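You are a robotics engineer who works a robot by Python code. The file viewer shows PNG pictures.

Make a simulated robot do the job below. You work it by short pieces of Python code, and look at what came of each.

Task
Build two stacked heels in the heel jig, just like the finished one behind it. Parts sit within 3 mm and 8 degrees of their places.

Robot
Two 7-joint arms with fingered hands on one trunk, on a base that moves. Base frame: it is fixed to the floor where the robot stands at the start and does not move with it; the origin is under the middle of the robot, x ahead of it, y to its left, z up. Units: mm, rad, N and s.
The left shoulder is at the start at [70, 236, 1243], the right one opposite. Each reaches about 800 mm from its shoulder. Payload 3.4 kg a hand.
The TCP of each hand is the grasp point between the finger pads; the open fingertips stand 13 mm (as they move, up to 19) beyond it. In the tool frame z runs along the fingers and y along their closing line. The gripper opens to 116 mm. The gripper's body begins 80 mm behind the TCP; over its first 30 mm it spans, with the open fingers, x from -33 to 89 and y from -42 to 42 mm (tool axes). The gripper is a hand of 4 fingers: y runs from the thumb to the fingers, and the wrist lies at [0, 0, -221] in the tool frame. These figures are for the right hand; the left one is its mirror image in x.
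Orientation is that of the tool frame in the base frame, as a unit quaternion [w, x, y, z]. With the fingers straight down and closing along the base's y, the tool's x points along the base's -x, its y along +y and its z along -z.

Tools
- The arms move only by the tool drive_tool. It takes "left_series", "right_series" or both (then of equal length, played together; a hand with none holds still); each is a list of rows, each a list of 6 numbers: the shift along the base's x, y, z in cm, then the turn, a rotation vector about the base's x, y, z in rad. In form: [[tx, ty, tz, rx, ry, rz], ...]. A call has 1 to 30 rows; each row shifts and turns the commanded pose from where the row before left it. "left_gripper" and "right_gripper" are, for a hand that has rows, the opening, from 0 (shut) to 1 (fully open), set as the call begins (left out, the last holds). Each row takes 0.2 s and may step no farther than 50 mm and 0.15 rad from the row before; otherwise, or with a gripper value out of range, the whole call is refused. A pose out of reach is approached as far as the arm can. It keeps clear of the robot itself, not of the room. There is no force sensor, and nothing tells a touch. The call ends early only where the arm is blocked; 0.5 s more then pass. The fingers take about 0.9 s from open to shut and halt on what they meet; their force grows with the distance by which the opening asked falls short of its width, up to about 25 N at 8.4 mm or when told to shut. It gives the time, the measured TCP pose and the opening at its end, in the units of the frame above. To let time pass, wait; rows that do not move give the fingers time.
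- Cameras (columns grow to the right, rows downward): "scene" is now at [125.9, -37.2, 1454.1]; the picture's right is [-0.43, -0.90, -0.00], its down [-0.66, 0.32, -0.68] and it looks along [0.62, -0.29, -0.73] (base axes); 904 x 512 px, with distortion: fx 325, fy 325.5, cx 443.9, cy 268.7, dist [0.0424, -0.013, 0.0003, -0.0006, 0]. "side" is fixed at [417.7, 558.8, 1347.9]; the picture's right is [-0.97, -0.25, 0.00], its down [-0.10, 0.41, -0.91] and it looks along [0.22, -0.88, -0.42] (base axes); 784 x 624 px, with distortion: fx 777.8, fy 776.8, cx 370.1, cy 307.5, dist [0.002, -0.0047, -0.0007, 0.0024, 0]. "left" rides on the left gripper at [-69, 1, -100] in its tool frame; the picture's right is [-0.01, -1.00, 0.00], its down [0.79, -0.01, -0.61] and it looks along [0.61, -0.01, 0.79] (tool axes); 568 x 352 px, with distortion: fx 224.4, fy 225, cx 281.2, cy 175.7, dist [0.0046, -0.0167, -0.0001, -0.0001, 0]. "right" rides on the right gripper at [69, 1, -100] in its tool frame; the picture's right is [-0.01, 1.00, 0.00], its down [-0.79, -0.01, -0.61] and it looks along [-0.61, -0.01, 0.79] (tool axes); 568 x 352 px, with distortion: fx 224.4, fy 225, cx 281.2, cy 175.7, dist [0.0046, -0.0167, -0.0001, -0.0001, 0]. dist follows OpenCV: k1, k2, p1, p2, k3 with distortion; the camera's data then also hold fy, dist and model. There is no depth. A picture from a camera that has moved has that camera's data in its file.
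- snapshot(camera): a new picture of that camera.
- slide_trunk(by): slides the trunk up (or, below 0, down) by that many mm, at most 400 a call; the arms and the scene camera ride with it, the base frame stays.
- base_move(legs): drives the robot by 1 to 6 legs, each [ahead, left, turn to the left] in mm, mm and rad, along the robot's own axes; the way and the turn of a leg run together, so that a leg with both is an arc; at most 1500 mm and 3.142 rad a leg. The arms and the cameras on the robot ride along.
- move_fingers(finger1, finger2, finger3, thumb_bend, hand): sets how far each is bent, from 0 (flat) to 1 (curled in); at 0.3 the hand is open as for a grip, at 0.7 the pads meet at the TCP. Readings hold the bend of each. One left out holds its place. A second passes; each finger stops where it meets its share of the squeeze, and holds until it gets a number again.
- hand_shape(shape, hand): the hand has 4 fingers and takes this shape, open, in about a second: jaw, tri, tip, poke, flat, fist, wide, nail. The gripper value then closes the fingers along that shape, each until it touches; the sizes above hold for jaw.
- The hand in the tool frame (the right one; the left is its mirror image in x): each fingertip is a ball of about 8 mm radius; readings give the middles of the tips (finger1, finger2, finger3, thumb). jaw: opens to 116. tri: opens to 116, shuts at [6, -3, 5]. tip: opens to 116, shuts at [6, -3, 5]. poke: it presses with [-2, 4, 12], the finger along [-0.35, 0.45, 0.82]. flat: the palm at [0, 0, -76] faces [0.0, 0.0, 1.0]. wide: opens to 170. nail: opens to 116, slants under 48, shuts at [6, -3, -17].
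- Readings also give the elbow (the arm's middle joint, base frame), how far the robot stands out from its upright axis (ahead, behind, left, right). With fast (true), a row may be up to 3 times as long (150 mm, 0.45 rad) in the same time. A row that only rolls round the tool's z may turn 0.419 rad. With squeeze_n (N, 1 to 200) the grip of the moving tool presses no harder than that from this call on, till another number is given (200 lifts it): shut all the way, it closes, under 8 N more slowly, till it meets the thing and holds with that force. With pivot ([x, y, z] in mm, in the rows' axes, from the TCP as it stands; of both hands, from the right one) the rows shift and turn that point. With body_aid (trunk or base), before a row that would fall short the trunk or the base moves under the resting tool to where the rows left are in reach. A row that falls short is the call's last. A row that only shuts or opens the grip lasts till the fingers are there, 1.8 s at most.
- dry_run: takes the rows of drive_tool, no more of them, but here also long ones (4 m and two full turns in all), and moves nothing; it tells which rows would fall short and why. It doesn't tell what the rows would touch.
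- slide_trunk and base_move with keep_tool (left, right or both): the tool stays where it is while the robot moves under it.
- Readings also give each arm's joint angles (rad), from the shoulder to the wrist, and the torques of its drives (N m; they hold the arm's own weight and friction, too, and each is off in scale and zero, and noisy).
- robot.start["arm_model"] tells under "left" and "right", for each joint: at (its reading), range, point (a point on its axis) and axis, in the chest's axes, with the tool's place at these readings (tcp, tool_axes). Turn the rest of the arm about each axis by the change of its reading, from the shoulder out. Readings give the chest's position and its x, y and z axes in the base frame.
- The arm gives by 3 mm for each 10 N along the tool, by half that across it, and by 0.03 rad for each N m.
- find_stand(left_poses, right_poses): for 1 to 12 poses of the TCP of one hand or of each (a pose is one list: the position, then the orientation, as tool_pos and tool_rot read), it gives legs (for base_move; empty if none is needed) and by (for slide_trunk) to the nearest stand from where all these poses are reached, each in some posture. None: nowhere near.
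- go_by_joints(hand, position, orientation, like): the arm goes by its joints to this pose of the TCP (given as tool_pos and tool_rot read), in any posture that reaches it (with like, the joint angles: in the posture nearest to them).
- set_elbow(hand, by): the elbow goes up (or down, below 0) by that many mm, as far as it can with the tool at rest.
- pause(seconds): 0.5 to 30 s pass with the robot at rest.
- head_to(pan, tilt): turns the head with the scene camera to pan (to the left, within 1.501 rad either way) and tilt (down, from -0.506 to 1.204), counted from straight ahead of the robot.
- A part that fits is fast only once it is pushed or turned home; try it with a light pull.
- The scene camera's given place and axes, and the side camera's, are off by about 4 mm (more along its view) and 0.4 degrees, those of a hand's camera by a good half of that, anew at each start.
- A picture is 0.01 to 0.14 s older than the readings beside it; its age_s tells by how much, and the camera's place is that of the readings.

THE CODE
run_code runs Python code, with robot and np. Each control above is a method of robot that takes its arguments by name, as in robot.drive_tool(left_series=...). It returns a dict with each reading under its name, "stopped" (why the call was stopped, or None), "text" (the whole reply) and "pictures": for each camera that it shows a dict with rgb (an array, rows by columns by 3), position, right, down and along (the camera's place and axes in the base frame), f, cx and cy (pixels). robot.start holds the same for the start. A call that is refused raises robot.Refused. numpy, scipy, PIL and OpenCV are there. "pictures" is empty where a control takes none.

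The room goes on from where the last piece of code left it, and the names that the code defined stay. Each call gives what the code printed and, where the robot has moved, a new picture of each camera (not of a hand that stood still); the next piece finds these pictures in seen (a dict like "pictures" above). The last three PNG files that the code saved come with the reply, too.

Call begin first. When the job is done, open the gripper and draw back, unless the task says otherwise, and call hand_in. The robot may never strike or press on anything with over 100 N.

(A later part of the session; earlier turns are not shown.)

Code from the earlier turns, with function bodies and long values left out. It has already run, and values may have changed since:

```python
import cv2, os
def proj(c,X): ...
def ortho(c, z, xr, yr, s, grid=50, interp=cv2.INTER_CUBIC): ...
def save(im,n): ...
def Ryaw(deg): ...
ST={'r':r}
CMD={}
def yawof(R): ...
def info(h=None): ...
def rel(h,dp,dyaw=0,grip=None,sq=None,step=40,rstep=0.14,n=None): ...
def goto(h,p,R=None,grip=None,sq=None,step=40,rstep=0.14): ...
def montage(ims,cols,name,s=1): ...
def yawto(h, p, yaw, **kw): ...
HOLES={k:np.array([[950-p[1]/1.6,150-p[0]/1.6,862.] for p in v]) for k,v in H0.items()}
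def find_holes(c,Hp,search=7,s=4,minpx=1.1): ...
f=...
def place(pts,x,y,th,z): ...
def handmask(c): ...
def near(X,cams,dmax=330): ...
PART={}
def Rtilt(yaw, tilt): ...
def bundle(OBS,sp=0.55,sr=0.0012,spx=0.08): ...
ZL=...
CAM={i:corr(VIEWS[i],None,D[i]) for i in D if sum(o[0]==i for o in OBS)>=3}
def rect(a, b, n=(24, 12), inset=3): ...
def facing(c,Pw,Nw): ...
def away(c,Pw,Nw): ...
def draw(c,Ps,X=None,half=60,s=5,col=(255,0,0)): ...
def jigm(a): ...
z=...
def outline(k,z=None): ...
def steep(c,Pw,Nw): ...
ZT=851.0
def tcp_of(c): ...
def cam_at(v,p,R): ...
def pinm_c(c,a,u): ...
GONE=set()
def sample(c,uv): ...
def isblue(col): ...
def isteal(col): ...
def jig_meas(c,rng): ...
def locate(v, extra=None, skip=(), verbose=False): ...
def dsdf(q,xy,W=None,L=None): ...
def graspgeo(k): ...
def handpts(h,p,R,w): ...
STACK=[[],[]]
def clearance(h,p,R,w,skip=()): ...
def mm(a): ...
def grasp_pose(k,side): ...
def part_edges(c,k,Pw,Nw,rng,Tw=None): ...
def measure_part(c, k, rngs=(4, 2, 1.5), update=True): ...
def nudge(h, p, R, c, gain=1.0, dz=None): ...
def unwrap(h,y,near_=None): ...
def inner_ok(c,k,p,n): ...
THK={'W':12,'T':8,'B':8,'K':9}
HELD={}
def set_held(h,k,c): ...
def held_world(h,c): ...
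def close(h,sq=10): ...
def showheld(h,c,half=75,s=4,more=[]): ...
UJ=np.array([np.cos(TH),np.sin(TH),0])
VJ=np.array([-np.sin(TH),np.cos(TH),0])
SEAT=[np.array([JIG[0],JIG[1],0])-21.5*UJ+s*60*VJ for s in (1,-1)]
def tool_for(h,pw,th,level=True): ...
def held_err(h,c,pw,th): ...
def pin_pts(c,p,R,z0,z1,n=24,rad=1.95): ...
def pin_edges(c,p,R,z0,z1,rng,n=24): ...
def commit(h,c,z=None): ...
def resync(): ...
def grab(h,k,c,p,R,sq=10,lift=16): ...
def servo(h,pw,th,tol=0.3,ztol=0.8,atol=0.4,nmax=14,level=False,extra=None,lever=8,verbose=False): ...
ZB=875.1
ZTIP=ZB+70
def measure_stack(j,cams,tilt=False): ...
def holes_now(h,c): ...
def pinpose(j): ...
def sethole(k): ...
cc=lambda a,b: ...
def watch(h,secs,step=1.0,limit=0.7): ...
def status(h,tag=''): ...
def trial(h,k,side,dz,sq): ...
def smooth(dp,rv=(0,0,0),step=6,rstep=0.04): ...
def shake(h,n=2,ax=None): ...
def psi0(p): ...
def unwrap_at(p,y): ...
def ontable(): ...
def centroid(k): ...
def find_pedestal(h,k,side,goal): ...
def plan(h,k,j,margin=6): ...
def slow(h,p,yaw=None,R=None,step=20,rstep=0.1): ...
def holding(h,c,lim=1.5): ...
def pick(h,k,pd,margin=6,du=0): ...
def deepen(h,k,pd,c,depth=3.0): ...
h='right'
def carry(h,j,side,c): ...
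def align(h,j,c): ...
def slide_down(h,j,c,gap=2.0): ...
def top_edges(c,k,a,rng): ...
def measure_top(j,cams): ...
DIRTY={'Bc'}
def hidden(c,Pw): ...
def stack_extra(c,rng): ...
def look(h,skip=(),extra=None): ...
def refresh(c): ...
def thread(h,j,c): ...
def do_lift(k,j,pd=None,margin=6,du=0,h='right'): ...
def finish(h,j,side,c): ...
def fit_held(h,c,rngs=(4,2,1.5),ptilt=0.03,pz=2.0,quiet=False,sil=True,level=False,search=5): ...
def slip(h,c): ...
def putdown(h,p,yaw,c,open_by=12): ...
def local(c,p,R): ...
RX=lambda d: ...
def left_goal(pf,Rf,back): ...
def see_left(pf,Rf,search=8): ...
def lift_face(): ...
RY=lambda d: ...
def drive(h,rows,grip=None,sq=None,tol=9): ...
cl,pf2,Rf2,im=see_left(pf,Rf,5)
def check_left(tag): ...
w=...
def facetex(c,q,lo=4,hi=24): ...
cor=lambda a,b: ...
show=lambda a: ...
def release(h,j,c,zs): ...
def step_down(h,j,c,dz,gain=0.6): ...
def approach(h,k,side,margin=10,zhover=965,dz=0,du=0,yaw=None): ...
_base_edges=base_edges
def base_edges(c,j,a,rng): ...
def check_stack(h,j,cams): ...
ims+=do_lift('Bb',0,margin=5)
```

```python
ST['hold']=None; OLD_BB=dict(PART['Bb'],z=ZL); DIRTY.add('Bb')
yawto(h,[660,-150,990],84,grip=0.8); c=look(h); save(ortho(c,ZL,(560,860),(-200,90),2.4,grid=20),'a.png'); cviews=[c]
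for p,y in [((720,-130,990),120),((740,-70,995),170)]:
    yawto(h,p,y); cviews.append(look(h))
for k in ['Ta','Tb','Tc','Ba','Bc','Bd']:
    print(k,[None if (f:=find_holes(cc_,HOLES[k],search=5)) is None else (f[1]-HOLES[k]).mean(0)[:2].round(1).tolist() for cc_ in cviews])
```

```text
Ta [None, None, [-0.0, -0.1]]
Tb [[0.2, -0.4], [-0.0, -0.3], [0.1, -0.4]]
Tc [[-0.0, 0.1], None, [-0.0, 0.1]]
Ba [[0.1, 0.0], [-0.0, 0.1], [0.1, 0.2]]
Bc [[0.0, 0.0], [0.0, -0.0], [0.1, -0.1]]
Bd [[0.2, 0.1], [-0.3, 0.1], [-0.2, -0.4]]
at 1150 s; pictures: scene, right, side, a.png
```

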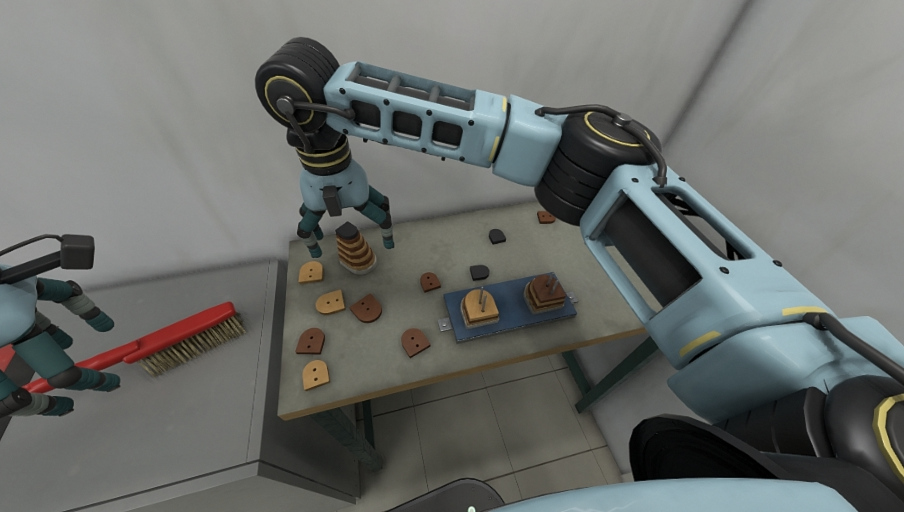

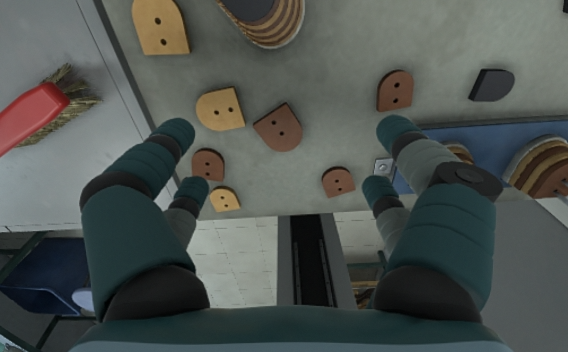

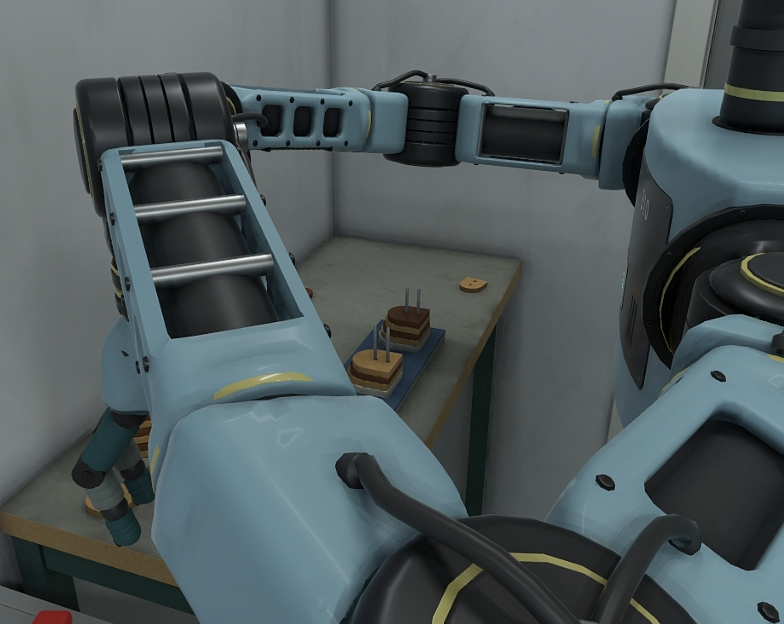

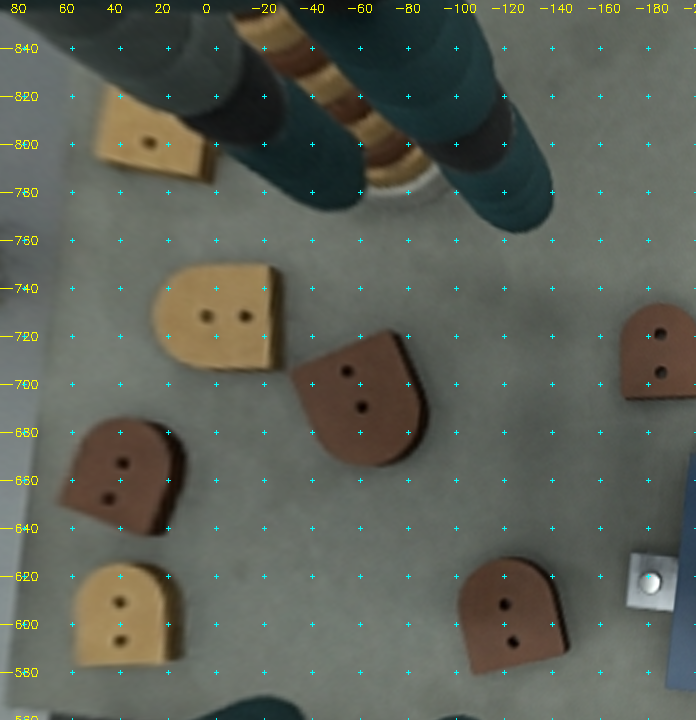

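```python
PART['Bb'].update(x=705.3,y=-54.5,th=np.radians(-157),z=ZL); GONE.discard('Bb')
for cc_ in cviews: print(measure_part(cc_,'Bb'))
sethole('Bb'); DIRTY.discard('Bb'); DIRTY.discard('Tb'); DIRTY.discard('Bd'); print(PART['Bb'])
def facetex(c,q,lo=4,hi=24):
    R=q['W']/2; u,v=np.meshgrid(np.arange(-10,q['L']-10,.25),np.arange(-R,R,.25)+.125,indexing='ij'); Pw=place(np.c_[u.ravel(),v.ravel()],q['x'],q['y'],q['th'],q['z']); uv=proj(c,Pw).astype(np.float32).reshape(u.shape+(2,))
    im=cv2.remap(c['rgb'].astype(np.float32),uv[...,0],uv[...,1],cv2.INTER_LINEAR); m=(dsdf(q,Pw)<-2.5).reshape(u.shape)&(np.hypot(u,v)>5)&(np.hypot(u-16,v)>5)
    m&=cv2.erode((im[...,0]>1.25*im[...,2]).astype(np.uint8)|(np.hypot(u,v)<5)|(np.hypot(u-16,v)<5),np.ones((9,9),np.uint8))>0
    g=np.log(im[...,0]+im[...,1]+1); f=lambda s:cv2.GaussianBlur(g*m,(0,0),s)/(cv2.GaussianBlur(m*1.,(0,0),s)+1e-6); return (f(lo)-f(hi))*m
OLD_BB.update(x=722.28,y=-71.49,th=np.radians(-151.5))
old=[facetex(cc_,OLD_BB,3,14) for cc_ in near((708,-79,859),CAM.values(),300)]; now=[facetex(cc_,PART['Bb'],3,14) for cc_ in cviews]
o=np.mean(old,0); n_=np.mean(now,0); print([cor(a,o) for a in old],[cor(a,n_) for a in now],'now vs old',cor(n_,o),'mirrored',cor(n_[:,::-1],o))
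montage([show(a) for a in [o,n_]+now],5,'a.png')
```

```text
(array([ 0.07, -0.1 ,  0.19]), 46, 0.09, True)
(array([-0.18,  0.28, -0.48]), 55, 0.09, True)
(array([-0.04, -0.19,  0.51]), 48, 0.07, True)
{'x': np.float64(705.1550021143244), 'y': np.float64(-54.50859767739219), 'th': np.float64(-2.7364330593617905), 'W': 46, 'L': 51, 'e': 10, 'z': np.float64(858.8876279666908)}
[0.81, 0.89, 0.85, 0.38, 0.69, 0.84, 0.83, 0.79, 0.77, 0.85, 0.77, 0.85, 0.82, 0.71, 0.8, 0.81] [0.85, 0.88, 0.9] now vs old 0.77 mirrored 0.1
at 1150 s; pictures: a.png
```

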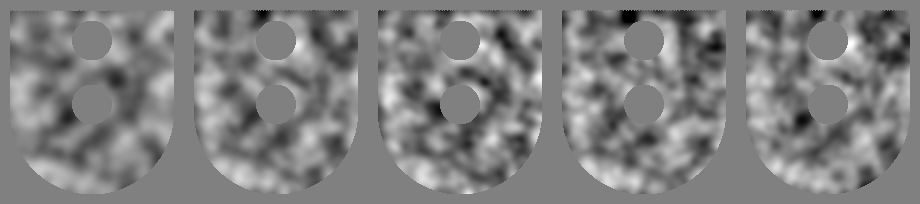

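```python
k='Bb'; pd=plan(h,k,0,5)
if pd is None: raise SystemExit
c=pick(h,k,pd,5); ST['hold']=h; c,ims=deepen(h,k,pd,c); DIRTY.add(pd['b'])
def log(tag):
    c=look(h); Hs=dict(HELD[h]); fit_held(h,c,quiet=True); H=HELD[h]; t=np.array(ST['r']['right_fingertips'])
    print(tag,'ctr',(H['p']+H['R'].apply([15,0,0])).round(2),'u %.1f'%np.degrees(H['R'].apply([1,0,0])[0]),'up',np.degrees(H['R'].apply([0,0,1])[:2]).round(1),'w',ST['r']['right_gripper_width'],'tips y',t[:,1],'z',t[:,2])
    if H['holes'] is None or ST['r']['right_gripper_width']<PART[H['k']]['W']-12: raise RuntimeError('lost')
    return c
zlow=CMD[h][0][2]; print(zlow,ST['yaw_right'])
slow(h,[730,-120,zlow],step=20); log('start')
slow(h,[765,-190,zlow],yaw=200,step=25,rstep=0.12); log('A')
for i in range(5):
    slow(h,[765,-290,zlow],yaw=100,step=25,rstep=0.12); log('B'); slow(h,[765,-190,zlow],yaw=200,step=25,rstep=0.12); c=log('A')
```

```text
Bb side 1 yaw 293 q7 -133 [('Tb', -1.3), ('model', 25.4), ('Bc', 35.7)] {'cost': 102, 'b': 'Tb', 'y': np.float64(298.21632317189847), 'p': array([728.06,   0.18, 868.59]), 'm': np.float64(8.1), 'y0': np.float64(293.2139347784975), 'cl': ('Ba', 17.4), 'path': ('Tb', 7.6), 'side': 1}
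Bb side -1 yaw 113 q7 47 [('Tb', -1.3), ('model', 25.4), ('Bc', 35.7)] {'cost': 90, 'b': 'Tb', 'y': np.float64(128.21632317189844), 'p': array([729.64,   1.41, 868.59]), 'm': np.float64(9.2), 'y0': np.float64(113.2139347784975), 'cl': ('Ta', 14.5), 'path': ('Tb', 7.6), 'side': -1}
Traceback (most recent call last):
  File "code64", line 3, in <module>
    if pd is None: raise SystemExit
                   ^^^^^^^^^^^^^^^^
SystemExit
at 1150 s; pictures: none, as the robot has not moved
```

```python
k='Bb'; pd=find_pedestal(h,k,-1,263.8); print(pd)
c=pick(h,k,pd,4,du=1.6); ST['hold']=h; c,ims=deepen(h,k,pd,c); DIRTY.add(pd['b'])
def log(tag):
    c=look(h); Hs=dict(HELD[h]); fit_held(h,c,quiet=True); H=HELD[h]; t=np.array(ST['r']['right_fingertips'])
    print(tag,'ctr',(H['p']+H['R'].apply([15,0,0])).round(2),'u %.1f'%np.degrees(H['R'].apply([1,0,0])[0]),'up',np.degrees(H['R'].apply([0,0,1])[:2]).round(1),'w',ST['r']['right_gripper_width'],'tips y',t[:,1],'z',t[:,2])
    if H['holes'] is None or ST['r']['right_gripper_width']<PART[H['k']]['W']-12: raise RuntimeError('lost')
    return c
zlow=CMD[h][0][2]; print(zlow,ST['yaw_right'])
print(min((clearance(h,[*(np.array(a)+(np.array(b)-a)*t),zlow],Ryaw(y0+(y1-y0)*t),42,skip=(k,))[0] for a,b,y0,y1 in [((728,0),(700,-50),128,128),((700,-50),(720,-130),128,128),((720,-130),(765,-190),128,200),((765,-190),(765,-290),200,100)] for t in np.linspace(0,1,9)),key=lambda a:a[1]))
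slow(h,[700,-50,zlow],step=20); slow(h,[720,-130,zlow],step=20); log('start')
slow(h,[765,-190,zlow],yaw=140,step=25,rstep=0.12); log('A')
for i in range(5):
    slow(h,[760,-290,zlow],yaw=40,step=25,rstep=0.12); log('B'); slow(h,[765,-190,zlow],yaw=140,step=25,rstep=0.12); c=log('A')
```

```text
{'cost': 90, 'b': 'Tb', 'y': np.float64(128.21632317189844), 'p': array([729.64,   1.41, 868.59]), 'm': np.float64(9.2), 'y0': np.float64(113.2139347784975), 'cl': ('Ta', 14.5), 'path': ('Tb', 7.6), 'side': -1}
 around it [-0.15 -0.42 -5.21] (array([-0.13, -0.09, -0.09]), 53, 0.14, True)
  tcp z 863.52 err [0.43 0.15]
  closed w 41.5 [[19.1, 28.3, 5.1], [-19.6, 28.9, 4.9], [-19.2, -29.3, 4.4], [19.2, -28.0, 4.8]]
  held Bb in tool [ -0.28 -11.6    5.11] u -0.57 up [0.09 0.1 ] n 67 res 0.08
  lifted [ 0.05 -0.01  0.05 -0.11]
  over pedestal [-0.02  0.05  0.01  0.  ]
  pressed: tcp z err 0.33 [ 0.93 -0.66]
  held Bb in tool [  0.02 -11.49   2.24] u -0.68 up [0.31 0.18] n 64 res 0.14
  off pedestal [ 0.12 -0.36 -0.03 -0.36]
  held Bb in tool [  0.15 -11.44   2.42] u -1.27 up [-0.34  1.04] n 61 res 0.08
878.4319610171627 128.21632317189844
('Tb', 6.0)
start ctr [-0.17  3.54  2.75] u -1.4 up [-0.2  1.1] w 40.5 tips y [ 28.4  28.2 -28.  -27.7] z [5.3 4.5 4.9 3.9]
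A ctr [-0.22  3.54  2.83] u -1.1 up [-0.1  0.7] w 40.4 tips y [ 28.4  28.2 -28.  -27.7] z [5.3 4.5 4.9 3.9]
B ctr [-0.22  3.57  2.72] u -1.5 up [-0.3  1.2] w 40.4 tips y [ 28.4  28.2 -28.  -27.7] z [5.3 4.5 4.9 3.9]
A ctr [-0.13  3.51  2.53] u -1.2 up [-0.1  0.4] w 40.4 tips y [ 28.4  27.8 -28.  -27.7] z [5.3 3.7 4.9 3.9]
B ctr [-0.18  3.53  2.54] u -1.2 up [-0.1  0.6] w 40.4 tips y [ 28.4  27.8 -28.  -27.7] z [5.3 3.7 4.9 3.9]
A ctr [-0.09  3.53  2.5 ] u -1.2 up [-0.   0.6] w 40.4 tips y [ 28.4  27.8 -28.  -27.7] z [5.3 3.7 4.9 3.9]
B ctr [-0.26  3.88  2.68] u -0.8 up [0.8 1.4] w 40.5 tips y [ 28.4  27.8 -27.4 -27.7] z [5.3 3.7 4.3 3.9]
A ctr [-0.03  3.75  2.5 ] u -1.1 up [-0.3  1.2] w 39.9 tips y [ 28.4  27.8 -27.8 -27.7] z [5.3 3.7 5.7 3.9]
B ctr [-0.27  3.83  2.74] u -1.3 up [-0.4  1.3] w 39.9 tips y [ 28.4  27.8 -27.8 -27.7] z [5.3 3.7 5.7 3.9]
A ctr [-0.06  3.76  2.53] u -1.1 up [-0.3  1. ] w 39.9 tips y [ 28.4  27.8 -27.8 -27.7] z [5.3 3.7 5.7 3.9]
B ctr [-0.16  3.86  2.44] u -1.3 up [0.1 1.7] w 40.5 tips y [ 28.4  27.8 -28.1 -27.7] z [5.3 3.7 3.6 3.9]
A ctr [-0.17  3.83  2.52] u -1.0 up [0.4 1.4] w 40.5 tips y [ 28.4  27.8 -28.1 -27.7] z [5.3 3.7 3.6 3.9]
at 1223 s; pictures: scene, right, side
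```

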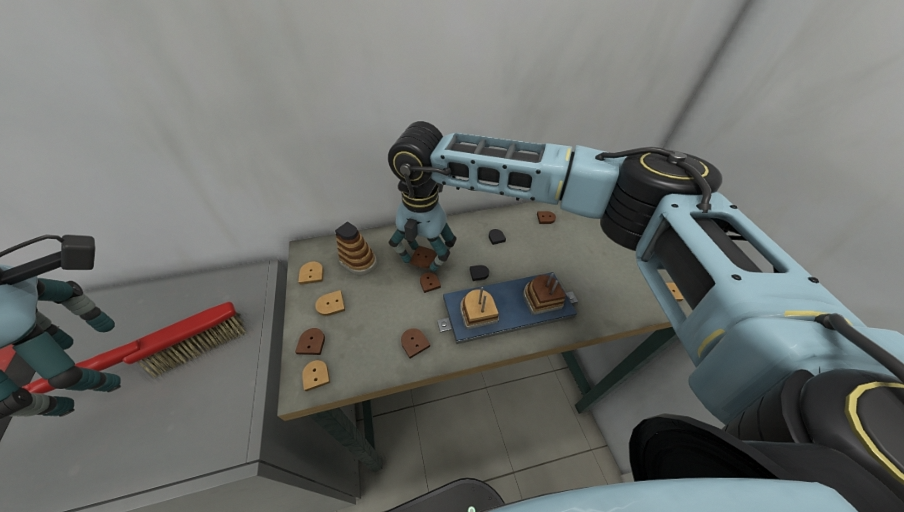

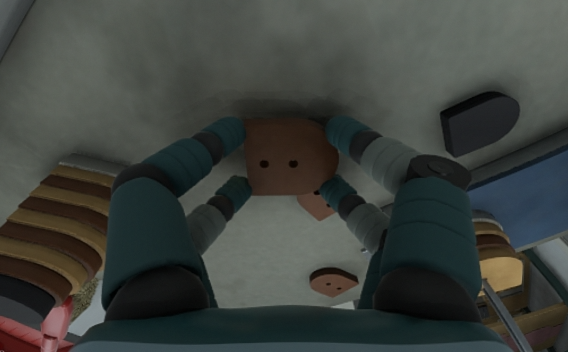

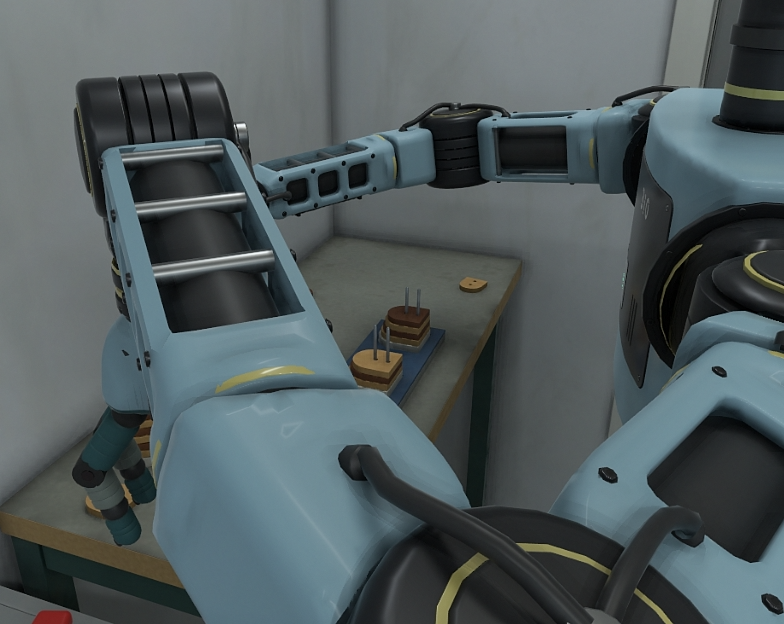

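```python
slow(h,[772,-235,zlow],yaw=100); print(clearance(h,[772,-235,864],Ryaw(100),42,skip=(k,))); c=look(h); nudge(h,[772,-235,865],Ryaw(100),c); log('down')
drive(h,[[0]*6]*4,grip=38.5/116,sq=3); log('switched')
slow(h,[*CMD[h][0][:2],zlow],step=6); log('up')
for i in range(4):
    slow(h,[760,-290,zlow],yaw=40,step=25,rstep=0.12); log('B'); slow(h,[765,-190,zlow],yaw=140,step=25,rstep=0.12); c=log('A')
```

```text
[('Bd', 16.8), ('K2', 17.9), ('wall', 37.0)]
down ctr [-0.13  3.73  2.45] u -0.4 up [1.1 0.8] w 40.5 tips y [ 28.4  27.8 -28.1 -27.7] z [5.3 3.7 3.6 3.9]
switched ctr [-0.12  3.46  2.48] u -0.7 up [-0.1 -0.1] w 41.1 tips y [ 28.4  27.8 -28.2 -28.4] z [5.3 3.9 5.8 4.6]
up ctr [-0.22  3.46  2.63] u -0.9 up [ 0.1 -0. ] w 41.1 tips y [ 28.4  27.8 -28.2 -28.4] z [5.3 3.9 5.8 4.6]
B ctr [-0.34  3.9   2.69] u -0.8 up [-0.5  0.7] w 41.5 tips y [ 28.4  29.5 -28.2 -27.9] z [5.3 5.  4.8 4.2]
A ctr [-0.23  3.85  2.62] u -0.7 up [-0.5  0.6] w 41.4 tips y [ 28.4  29.5 -28.2 -27.9] z [5.3 5.  4.8 4.2]
B ctr [-0.47  3.87  2.89] u -0.6 up [-0.4  0.4] w 41.4 tips y [ 28.4  29.5 -28.2 -27.9] z [5.3 5.  4.  4.2]
A ctr [-0.24  3.67  2.63] u -0.8 up [-0.2  0.2] w 41.2 tips y [ 28.4  29.5 -28.3 -27.7] z [5.3 5.  5.  5.7]
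B ctr [-0.42  3.68  2.96] u -0.3 up [ 0. -0.] w 41.2 tips y [ 28.4  29.5 -28.3 -27.7] z [5.3 5.  5.  5.7]
A ctr [-0.34  3.65  2.77] u -0.8 up [-0.1  0.3] w 41.2 tips y [ 28.4  29.5 -28.3 -27.7] z [5.3 5.  5.  5.7]
B ctr [-0.45  3.67  2.97] u -0.2 up [-0.1 -0.1] w 41.2 tips y [ 28.4  29.5 -28.3 -27.7] z [5.3 5.  5.  5.7]
A ctr [-0.36  3.63  2.82] u -0.6 up [-0.1  0.1] w 41.2 tips y [ 28.4  29.5 -28.3 -27.7] z [5.3 5.  5.  5.7]
at 1267 s; pictures: scene, side
```

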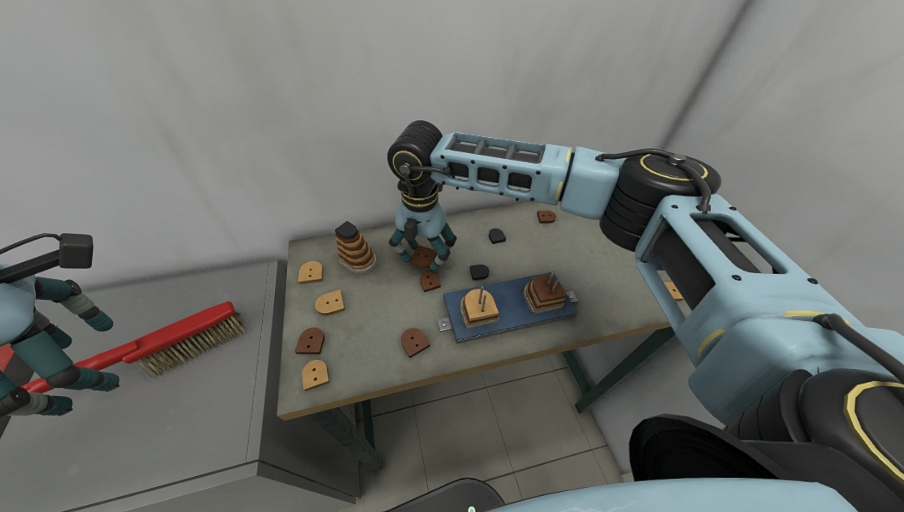

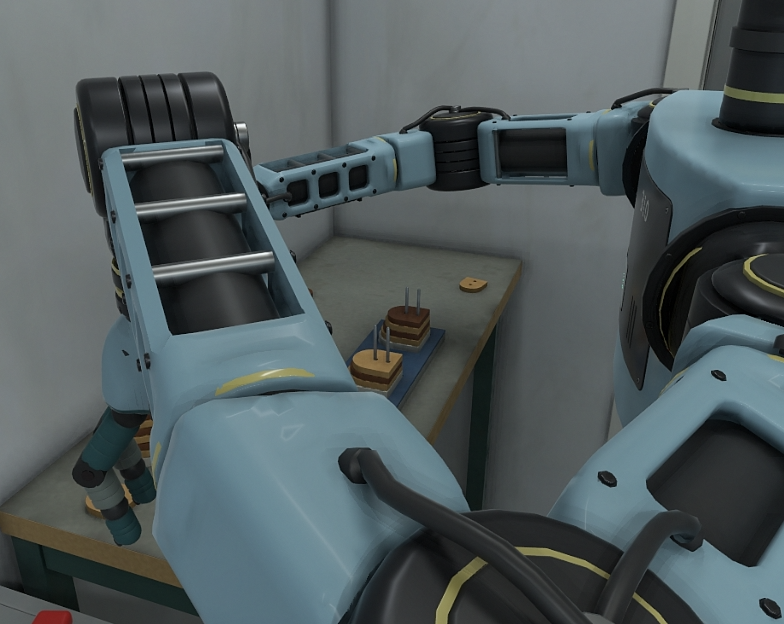

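```python
def low_route(h,j,goal):
    k=HELD[h]['k']; p0=CMD[h][0].copy(); y0=ST['yaw_'+h]; w=ST['r'][h+'_gripper_width']; S=(SEAT[j]+128*UJ)[:2]; z=ZT+13+15
    vias=[[],[(730,-125)],[(690,-70),(725,-135)],[(660,-110),(720,-130)],[(700,-480)],[(640,-520),(715,-460)],[(760,-320)],[(680,-20),(690,-80),(725,-135)]]; best=None
    for v in vias:
        pts=[p0[:2]]+[np.array(a,float) for a in v]+[S]; L=np.cumsum([0]+[np.linalg.norm(b-a) for a,b in zip(pts[:-1],pts[1:])]); n=len(pts)
        for mode in range(n):
            ys=y0+(goal-y0)*L/L[-1] if mode==0 else np.array([y0 if i<mode else goal for i in range(n)],float)
            m=99
            for a,b,ya,yb in zip(pts[:-1],pts[1:],ys[:-1],ys[1:]):
                for t in np.linspace(0,1,10):
                    p=np.r_[a+(b-a)*t,z]; y=ya+(yb-ya)*t; m=min(m,clearance(h,p,Ryaw(y),w,skip=(k,))[0][1])
                    if abs(psi0(p)-y)>158: m=-9
                if m<4: break
            if m>=4 and (best is None or L[-1]+mode<best[0]): best=(L[-1]+mode,pts[1:],ys[1:],m)
    return best
def carry(h,j,side,c):
    k=HELD[h]['k']; pw,th=pinpose(j); p,R=tool_for(h,pw+[0,0,ZTIP+8+25],th,False); y=yawof(R); y=y+360*round(((83.8 if side==1 else 263.8)-y)/360)
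    rt=low_route(h,j,y); assert rt is not None; print('  route',[a.round().tolist() for a in rt[1]],rt[2].round(),rt[3]); off=CMD[h][0]-tcp_of(c)[0]
    for a,ya in zip(rt[1],rt[2]):
        slow(h,[a[0],a[1],ZT+13+15+np.clip(off[2],0,3)],yaw=ya,step=20,rstep=0.11); c=look(h); holding(h,c)
    slow(h,[*CMD[h][0][:2],974],step=15); c=look(h); print('  up',holding(h,c))
    slow(h,[p[0],p[1],974],yaw=y,step=15); c=look(h,extra=stack_extra); print('  over pins',holding(h,c)); fit_held(h,c); return c
def deepen(h,k,pd,c,depth=3.2):
    b=pd['b']; off=CMD[h][0]-tcp_of(c)[0]; z=CMD[h][0][2]; t=THK[k[0]]
    slow(h,[pd['p'][0]+off[0],pd['p'][1]+off[1],z],yaw=pd['y'],step=12,rstep=0.08); c=look(h,skip=(b,)); print('  over pedestal',holding(h,c))
    zc=PART[b]['z']+t+HELD[h]['p'][2]
    for i in range(3):
        nudge(h,[*pd['p'][:2],zc+2.5],Ryaw(pd['y']),c); c=look(h,skip=(b,))
        if np.linalg.norm((pd['p']-tcp_of(c)[0])[:2])<max(0.7,pd['m']-7.5): break
    ztar=PART[b]['z']+t+(4.7-depth)
    nudge(h,[*pd['p'][:2],ztar-0.6],Ryaw(pd['y']),c); c=look(h,skip=(b,)); e=tcp_of(c)[0][2]-ztar
    if e>0.7: rel(h,[0,0,-min(e+0.3,3)]); c=look(h,skip=(b,))
    print('  pressed: tcp z err',(tcp_of(c)[0][2]-ztar).round(2),(pd['p']-tcp_of(c)[0])[:2]); HELD[h]['p']=HELD[h]['p']*[1,1,0]+[0,0,tcp_of(c)[0][2]-PART[b]['z']-t]
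    w=ST['r'][h+'_gripper_width']; drive(h,[[0]*6]*3,grip=(w-3)/116,sq=3); c=look(h,skip=(b,)); PART[k]['z']=PART[b]['z']+t; fit_held(h,c,sil=False,level=True); im=showheld(h,c,70,3)
    slow(h,CMD[h][0]+[0,0,12],step=6); c=look(h); fit_held(h,c); print('  w',w,ST['r'][h+'_gripper_width']); assert HELD[h]['p'][2]<3.4
    return c,[im,showheld(h,c,70,3)]
ims=finish(h,0,-1,c); montage(ims,3,'a.png')
```

```text
route [[724.0, -254.0]] [264.] 6.0
  up [-0.18  0.14 -0.18 -0.08]
  over pins [-0.13 -0.01 -0.12 -0.29]
  held Bb in tool [ -0.5  -11.42   3.26] u 0.26 up [ 0.56 -0.7 ] n 66 res 0.17
   servo [1.4, 1.29, 2.51, 2.37, 1.69, 0.38] [-0.36 -0.09  0.66] -0.12 (1, [59, 24, 73, 5]) [0.18 0.16 0.13] True
   z 951.1 went 3.2/4.5 xy -0.1 0.1 slip 0.0 tilt 0.6
   z 946.7 went 4.4/4.0 xy 0.1 -0.4 slip -0.0 tilt 0.6
   z 941.5 went 5.2/5.0 xy 0.4 -0.3 slip -0.5 tilt 1.0
   z 931.8 went 9.8/11.0 xy -0.3 0.7 slip 0.0 tilt 0.7
   z 919.0 went 12.7/11.0 xy -0.0 0.6 slip 0.0 tilt 0.5
   z 911.7 went 7.4/7.3 xy 0.5 -0.5 slip -0.0 tilt 0.5
   z 908.8 went 2.9/2.9 xy 0.2 -0.1 slip -0.1 tilt 0.8
  stack 0 base off seat [0.18 0.12] -1.17 deg moved [0.12 0.11] tilt [0. 0.] n [(0, 72), (0, 64), (0, 30)] res 0.36
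  top Bb off pins [-0.38 -0.53] 1.3 deg z err -0.54 n [64, 50, 52] res 0.16
DONE [['W1', 'Td', 'Be', 'Te', 'Bb'], ['W2', 'Tg', 'Bg', 'Tf', 'Bh']] dz -0.54
at 1303 s; pictures: scene, right, side, a.png
```

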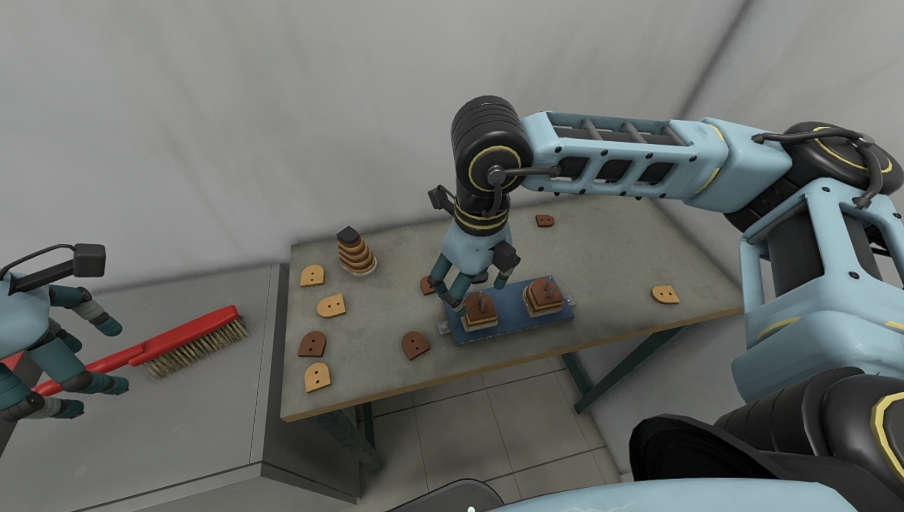

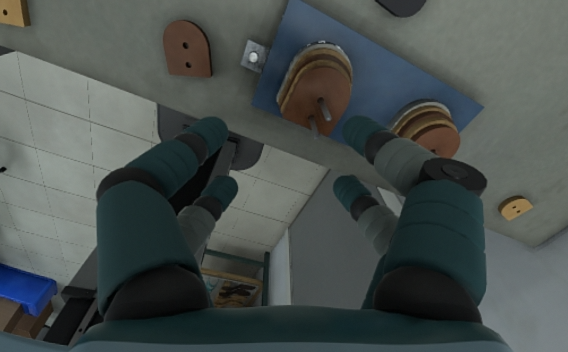

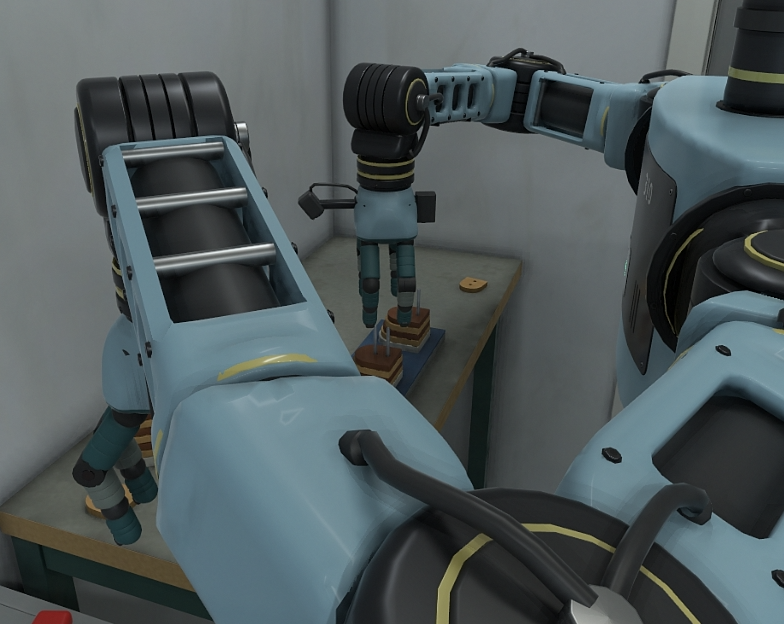

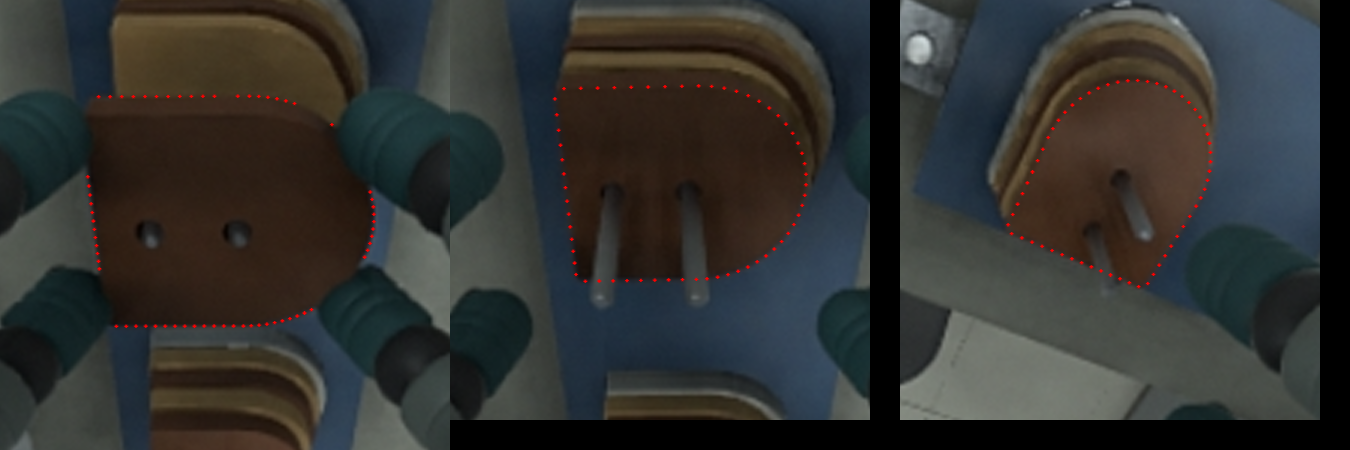

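```python
ims=do_lift('Tb',1); montage(ims,3,'a.png')
yawto('right',[660,-400,1000],120)
k='Ta'; p,y,w=grasp_pose(k,1); y=unwrap('left',y); print(y,clearance('left',p,Ryaw(y),w+6,skip=(k,)))
print([clearance('left',[x_,y_,879],Ryaw(y),w,skip=(k,))[0] for x_,y_ in [(790,25),(760,25),(720,20),(690,-30),(680,-60)]])
cl=pick('left',k,dict(side=1,y0=y)); z=CMD['left'][0][2]
slow('left',[720,22,z],step=12); cl=look('left'); print(holding('left',cl))
cl=putdown('left',[680,-62],y,cl); print(PART['Ta'])
rel('left',[0,0,110]); yawto('left',[610,215,1040],0); info()
```

```text
Tb side 1 yaw 181 q7 -27 [('Ba', 14.8), ('model', 28.3), ('Ta', 34.5)] {'cost': 91, 'b': 'Ba', 'y': np.float64(186.8981548056442), 'p': array([661.89,  40.99, 868.59]), 'm': np.float64(8.6), 'y0': np.float64(180.50929553413533), 'cl': ('Tc', 15.0), 'path': ('Ba', 7.6), 'side': 1}
Tb side -1 yaw 1 q7 153 [('Ba', 14.8), ('model', 28.3), ('Ta', 34.5)] {'cost': 108, 'b': 'Ba', 'y': np.float64(16.898154805644197), 'p': array([662.47,  39.08, 868.59]), 'm': np.float64(9.6), 'y0': np.float64(0.5092955341353615), 'cl': ('Tc', 9.0), 'path': ('Ba', 7.6), 'side': -1}
 around it [ 0.48 -0.9  -3.58] (array([-0.09, -0.1 ,  0.11]), 84, 0.13, True)
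  tcp z 863.35 err [ 0.23 -0.18]
  closed w 39.0 [[19.4, 28.4, 5.3], [-18.7, 26.9, 3.9], [-18.4, -25.8, 3.7], [18.9, -26.0, 4.4]]
  held Tb in tool [-0.44 11.75  4.67] u 1.02 up [-0.22 -0.09] n 72 res 0.14
  lifted [-0.54 -0.23 -0.52 -0.16]
  over pedestal [-0.52 -0.3  -0.52 -0.27]
  pressed: tcp z err 0.67 [ 0.62 -0.44]
  held Tb in tool [-0.28 11.63  2.53] u 0.53 up [-0.01 -0.33] n 69 res 0.11
  held Tb in tool [-0.35 11.42  3.45] u 0.52 up [-0.19 -0.68] n 53 res 0.14
  w 38.6 37.5
Traceback (most recent call last):
  File "code68", line 2, in <module>
    ims=do_lift('Tb',1); montage(ims,3,'a.png')
  File "code47", line 38, in do_lift
    c=pick(h,k,pd,margin,du); ST['hold']=h; c,_=deepen(h,k,pd,c); DIRTY.add(pd['b'])
                                                ~~~~~~^^^^^^^^^^
  File "code67", line 36, in deepen
    slow(h,CMD[h][0]+[0,0,12],step=6); c=look(h); fit_held(h,c); print('  w',w,ST['r'][h+'_gripper_width']); assert HELD[h]['p'][2]<3.4
                                                                                                                    ^^^^^^^^^^^^^^^^^^^
AssertionError
at 1324 s; pictures: scene, right, side
```

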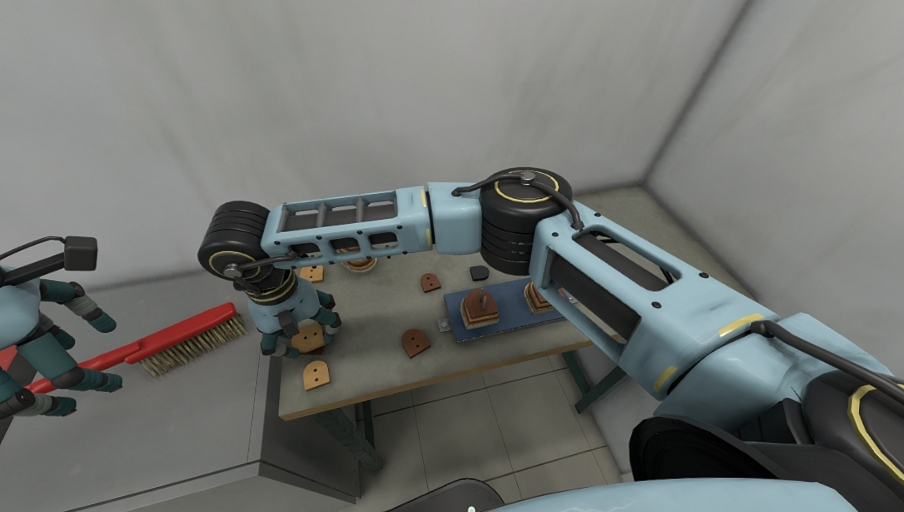

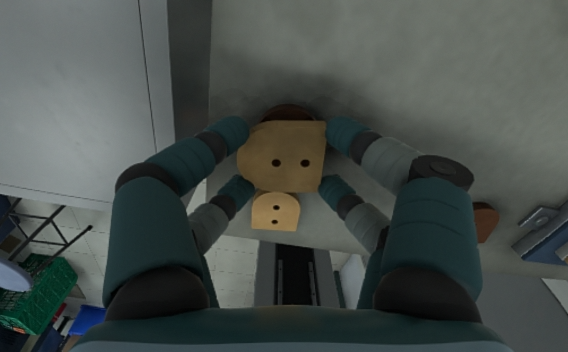

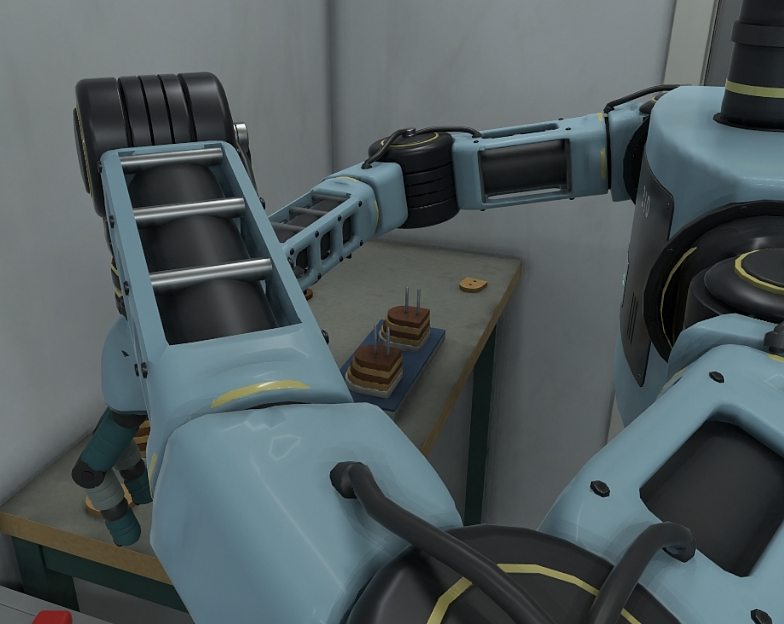

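```python
def press(h,k,pd,c,depth):
    b=pd['b']; t=THK[k[0]]; zc=PART[b]['z']+t+HELD[h]['p'][2]
    for i in range(3):
        nudge(h,[*pd['p'][:2],zc+2.5],Ryaw(pd['y']),c); c=look(h,skip=(b,))
        if np.linalg.norm((pd['p']-tcp_of(c)[0])[:2])<max(0.7,pd['m']-7.5): break
    ztar=PART[b]['z']+t+(4.7-depth)
    nudge(h,[*pd['p'][:2],ztar-0.6],Ryaw(pd['y']),c); c=look(h,skip=(b,))
    for i in range(2):
        e=tcp_of(c)[0][2]-ztar
        if e>0.3: rel(h,[0,0,-min(e+0.6,2.5)]); c=look(h,skip=(b,))
    print('  pressed: tcp z err',(tcp_of(c)[0][2]-ztar).round(2),(pd['p']-tcp_of(c)[0])[:2]); HELD[h]['p']=HELD[h]['p']*[1,1,0]+[0,0,tcp_of(c)[0][2]-PART[b]['z']-t]
    return c
def offped(h,k,pd):
    b=pd['b']; c=look(h,skip=(b,)); PART[k]['z']=PART[b]['z']+THK[k[0]]; fit_held(h,c,sil=False,level=True); im=showheld(h,c,70,3)
    slow(h,CMD[h][0]+[0,0,12],step=6); c=look(h); fit_held(h,c); print('  w',ST['r'][h+'_gripper_width']); return c,[im,showheld(h,c,70,3)]
def deepen(h,k,pd,c,depth=3.5):
    b=pd['b']; off=CMD[h][0]-tcp_of(c)[0]; z=CMD[h][0][2]
    slow(h,[pd['p'][0]+off[0],pd['p'][1]+off[1],z],yaw=pd['y'],step=12,rstep=0.08); c=look(h,skip=(b,)); print('  over pedestal',holding(h,c))
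    c=press(h,k,pd,c,depth); w=ST['r'][h+'_gripper_width']; drive(h,[[0]*6]*3,grip=(w-3)/116,sq=3); c,ims=offped(h,k,pd)
    if HELD[h]['p'][2]>2.8: c=press(h,k,pd,c,depth+0.7); c,ims=offped(h,k,pd)
    assert HELD[h]['p'][2]<3.0
    return c,ims
k='Tb'; pd=ST['pd']; c=look(h); c=press(h,k,pd,c,4.0); c,ims=offped(h,k,pd); assert HELD[h]['p'][2]<3.0; DIRTY.add(pd['b'])
ims=finish(h,1,pd['side'],c); montage(ims,3,'a.png')
```

```text
pressed: tcp z err 0.07 [-0.76 -0.23]
  held Tb in tool [-0.12 11.71  0.85] u 0.75 up [0.17 0.01] n 69 res 0.10
  held Tb in tool [-0.42 11.82  1.68] u 0.28 up [ 0.2  -0.18] n 52 res 0.09
  w 38.1
  route [[690.0, -70.0], [725.0, -135.0], [711.0, -374.0]] [160. 142.  84.] 6.0
  up [-0.47 -0.33 -0.61 -0.66]
  over pins [-0.57 -0.31 -0.65 -0.72]
  held Tb in tool [-0.25 11.48  1.76] u 0.91 up [-0.28 -0.56] n 55 res 0.14
   servo [0.39, 0.33] [ 0.31 -0.11 -0.69] -0.09 (0, [60, 47, 17, 5]) [0.19 0.18 0.22] True
   z 950.9 went 4.7/4.5 xy 0.5 0.4 slip -0.1 tilt 0.4
   z 945.5 went 5.3/4.0 xy -0.1 0.3 slip -0.1 tilt 0.2
   z 940.8 went 4.7/5.0 xy -0.4 -0.2 slip -0.1 tilt 0.3
   z 929.6 went 11.2/11.0 xy 0.7 0.0 slip -0.0 tilt 0.4
   z 919.5 went 10.1/10.0 xy -0.4 0.4 slip -0.0 tilt 0.5
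   z 917.7 went 1.8/3.0 xy -0.6 0.1 slip -0.1 tilt 0.4
   z 916.1 went 1.6/1.1 xy 0.4 -0.4 slip -0.2 tilt 0.4
  stack 1 base off seat [-0.63 -1.01] 0.06 deg moved [-0.4  -0.16] tilt [-0. -0.] n [(0, 38), (0, 18), (0, 12)] res 0.34
  top Tb off pins [-0.5   0.49] 0.3 deg z err 0.28 n [70, 76, 67] res 0.11
DONE [['W1', 'Td', 'Be', 'Te', 'Bb'], ['W2', 'Tg', 'Bg', 'Tf', 'Bh', 'Tb']] dz 0.28
at 1365 s; pictures: scene, right, side, a.png
```

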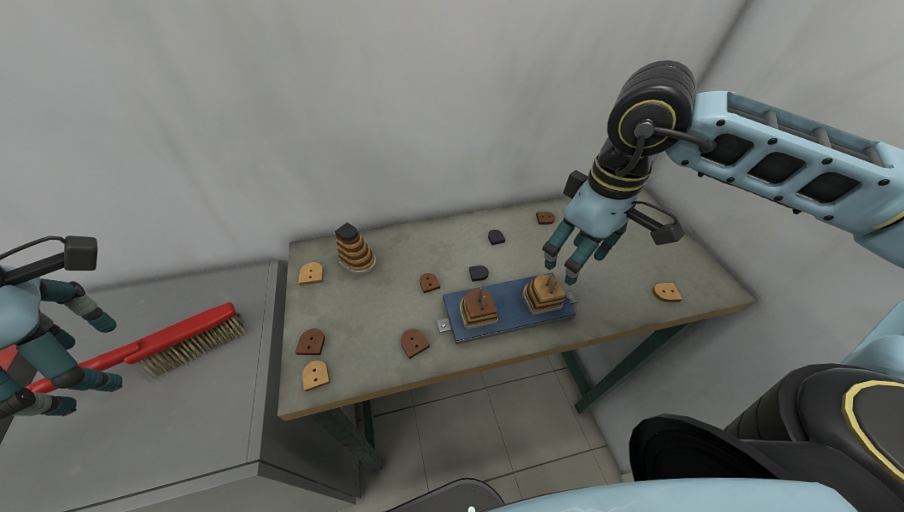

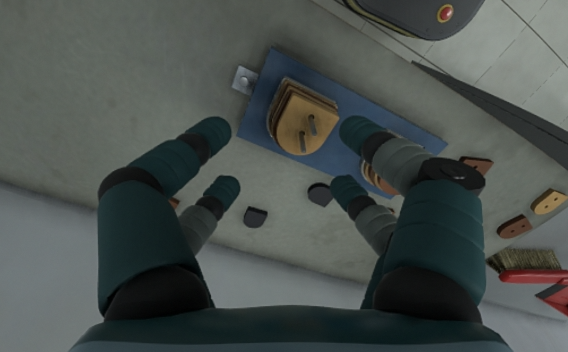

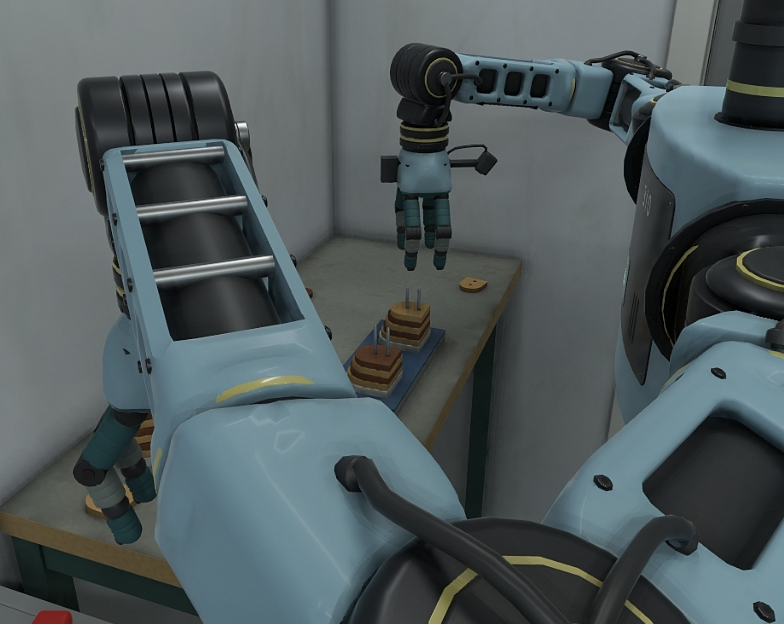

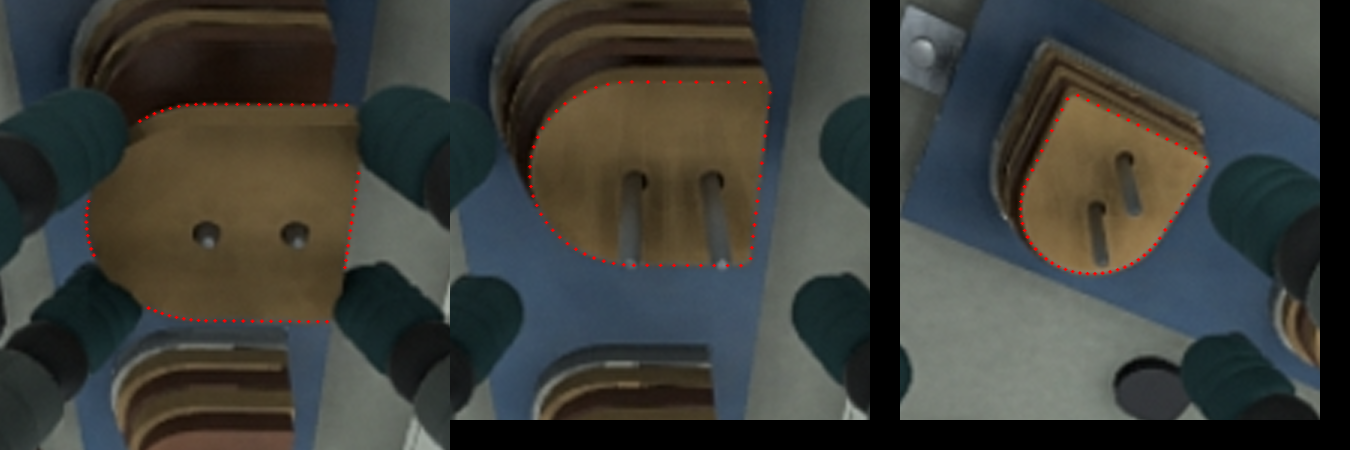

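```python
yawto('right',[660,-400,1000],120)
k='Ta'; p,y,w=grasp_pose(k,1); y=unwrap('left',y); print(y,clearance('left',p,Ryaw(y),w+6,skip=(k,)))
print([clearance('left',[x_,y_,879],Ryaw(y),w,skip=(k,))[0] for x_,y_ in [(790,25),(760,25),(720,20),(690,-30),(680,-62)]],clearance('left',[680,-62,864],Ryaw(y),w+12,skip=(k,)))
cl=pick('left',k,dict(side=1,y0=y)); z=CMD['left'][0][2]
slow('left',[720,22,z],step=12); cl=look('left'); print(holding('left',cl))
cl=putdown('left',[680,-62],y,cl); print(PART['Ta'])
rel('left',[0,0,110]); yawto('left',[610,215,1040],0); info()
```

```text
80.11269503037312 [('wall', 26.7), ('model', 28.7), ('Ba', 71.0)]
[('model', 23.5), ('model', 26.8), ('Ba', 9.3), ('Ba', 21.4), ('Bc', 35.0)] [('Bc', 27.7), ('model', 37.9), ('Ba', 49.9)]
 around it [-0.99  0.7  -4.04] (array([-1.26, -0.18, -0.16]), 83, 0.07, True)
  tcp z 862.84 err [ 0.39 -2.39]
  closed w 38.4 [[-18.6, 28.2, 4.5], [19.0, 27.2, 3.8], [19.4, -27.6, 3.6], [-18.7, -25.7, 4.0]]
  held Ta in tool [ 0.39 10.75  4.53] u -0.57 up [0.   0.03] n 73 res 0.12
  lifted [ 0.25  0.02  0.25 -0.12]
[ 0.34  0.    0.47 -0.07]
  at place [ 0.37 -0.02  0.61 -0.09]
  put down (array([-0.02,  0.44,  0.07]), 84, 0.12, True)
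{'x': np.float64(668.3502133797004), 'y': np.float64(-60.4801703723631), 'th': np.float64(-0.15881380668064926), 'W': 43, 'L': 48, 'e': 10, 'z': np.float64(858.8876279666908)}
left [ 611.2  211.8 1040.2] yaw -0.1 z-axis [0.002, 0.002, -1.0] w 49.9 elbow [416.4, 432.7, 1173.8] q [ 1.58  1.23 -1.24  2.16 -1.38  1.85 -0.62]
right [ 658.8 -400.9  999.3] yaw 120.8 z-axis [0.004, 0.002, -1.0] w 54.3 elbow [397.5, -543.4, 1150.2] q [ 1.33  1.31 -1.12  1.93 -1.55  1.8   0.07]
base [229.9, -50.3, 0.001] out [499.0, 263.0, 553.0, 562.0] chest [232.7, -53.6, 1163.1] t 1400.4
at 1400 s; pictures: scene, right, left, side
```

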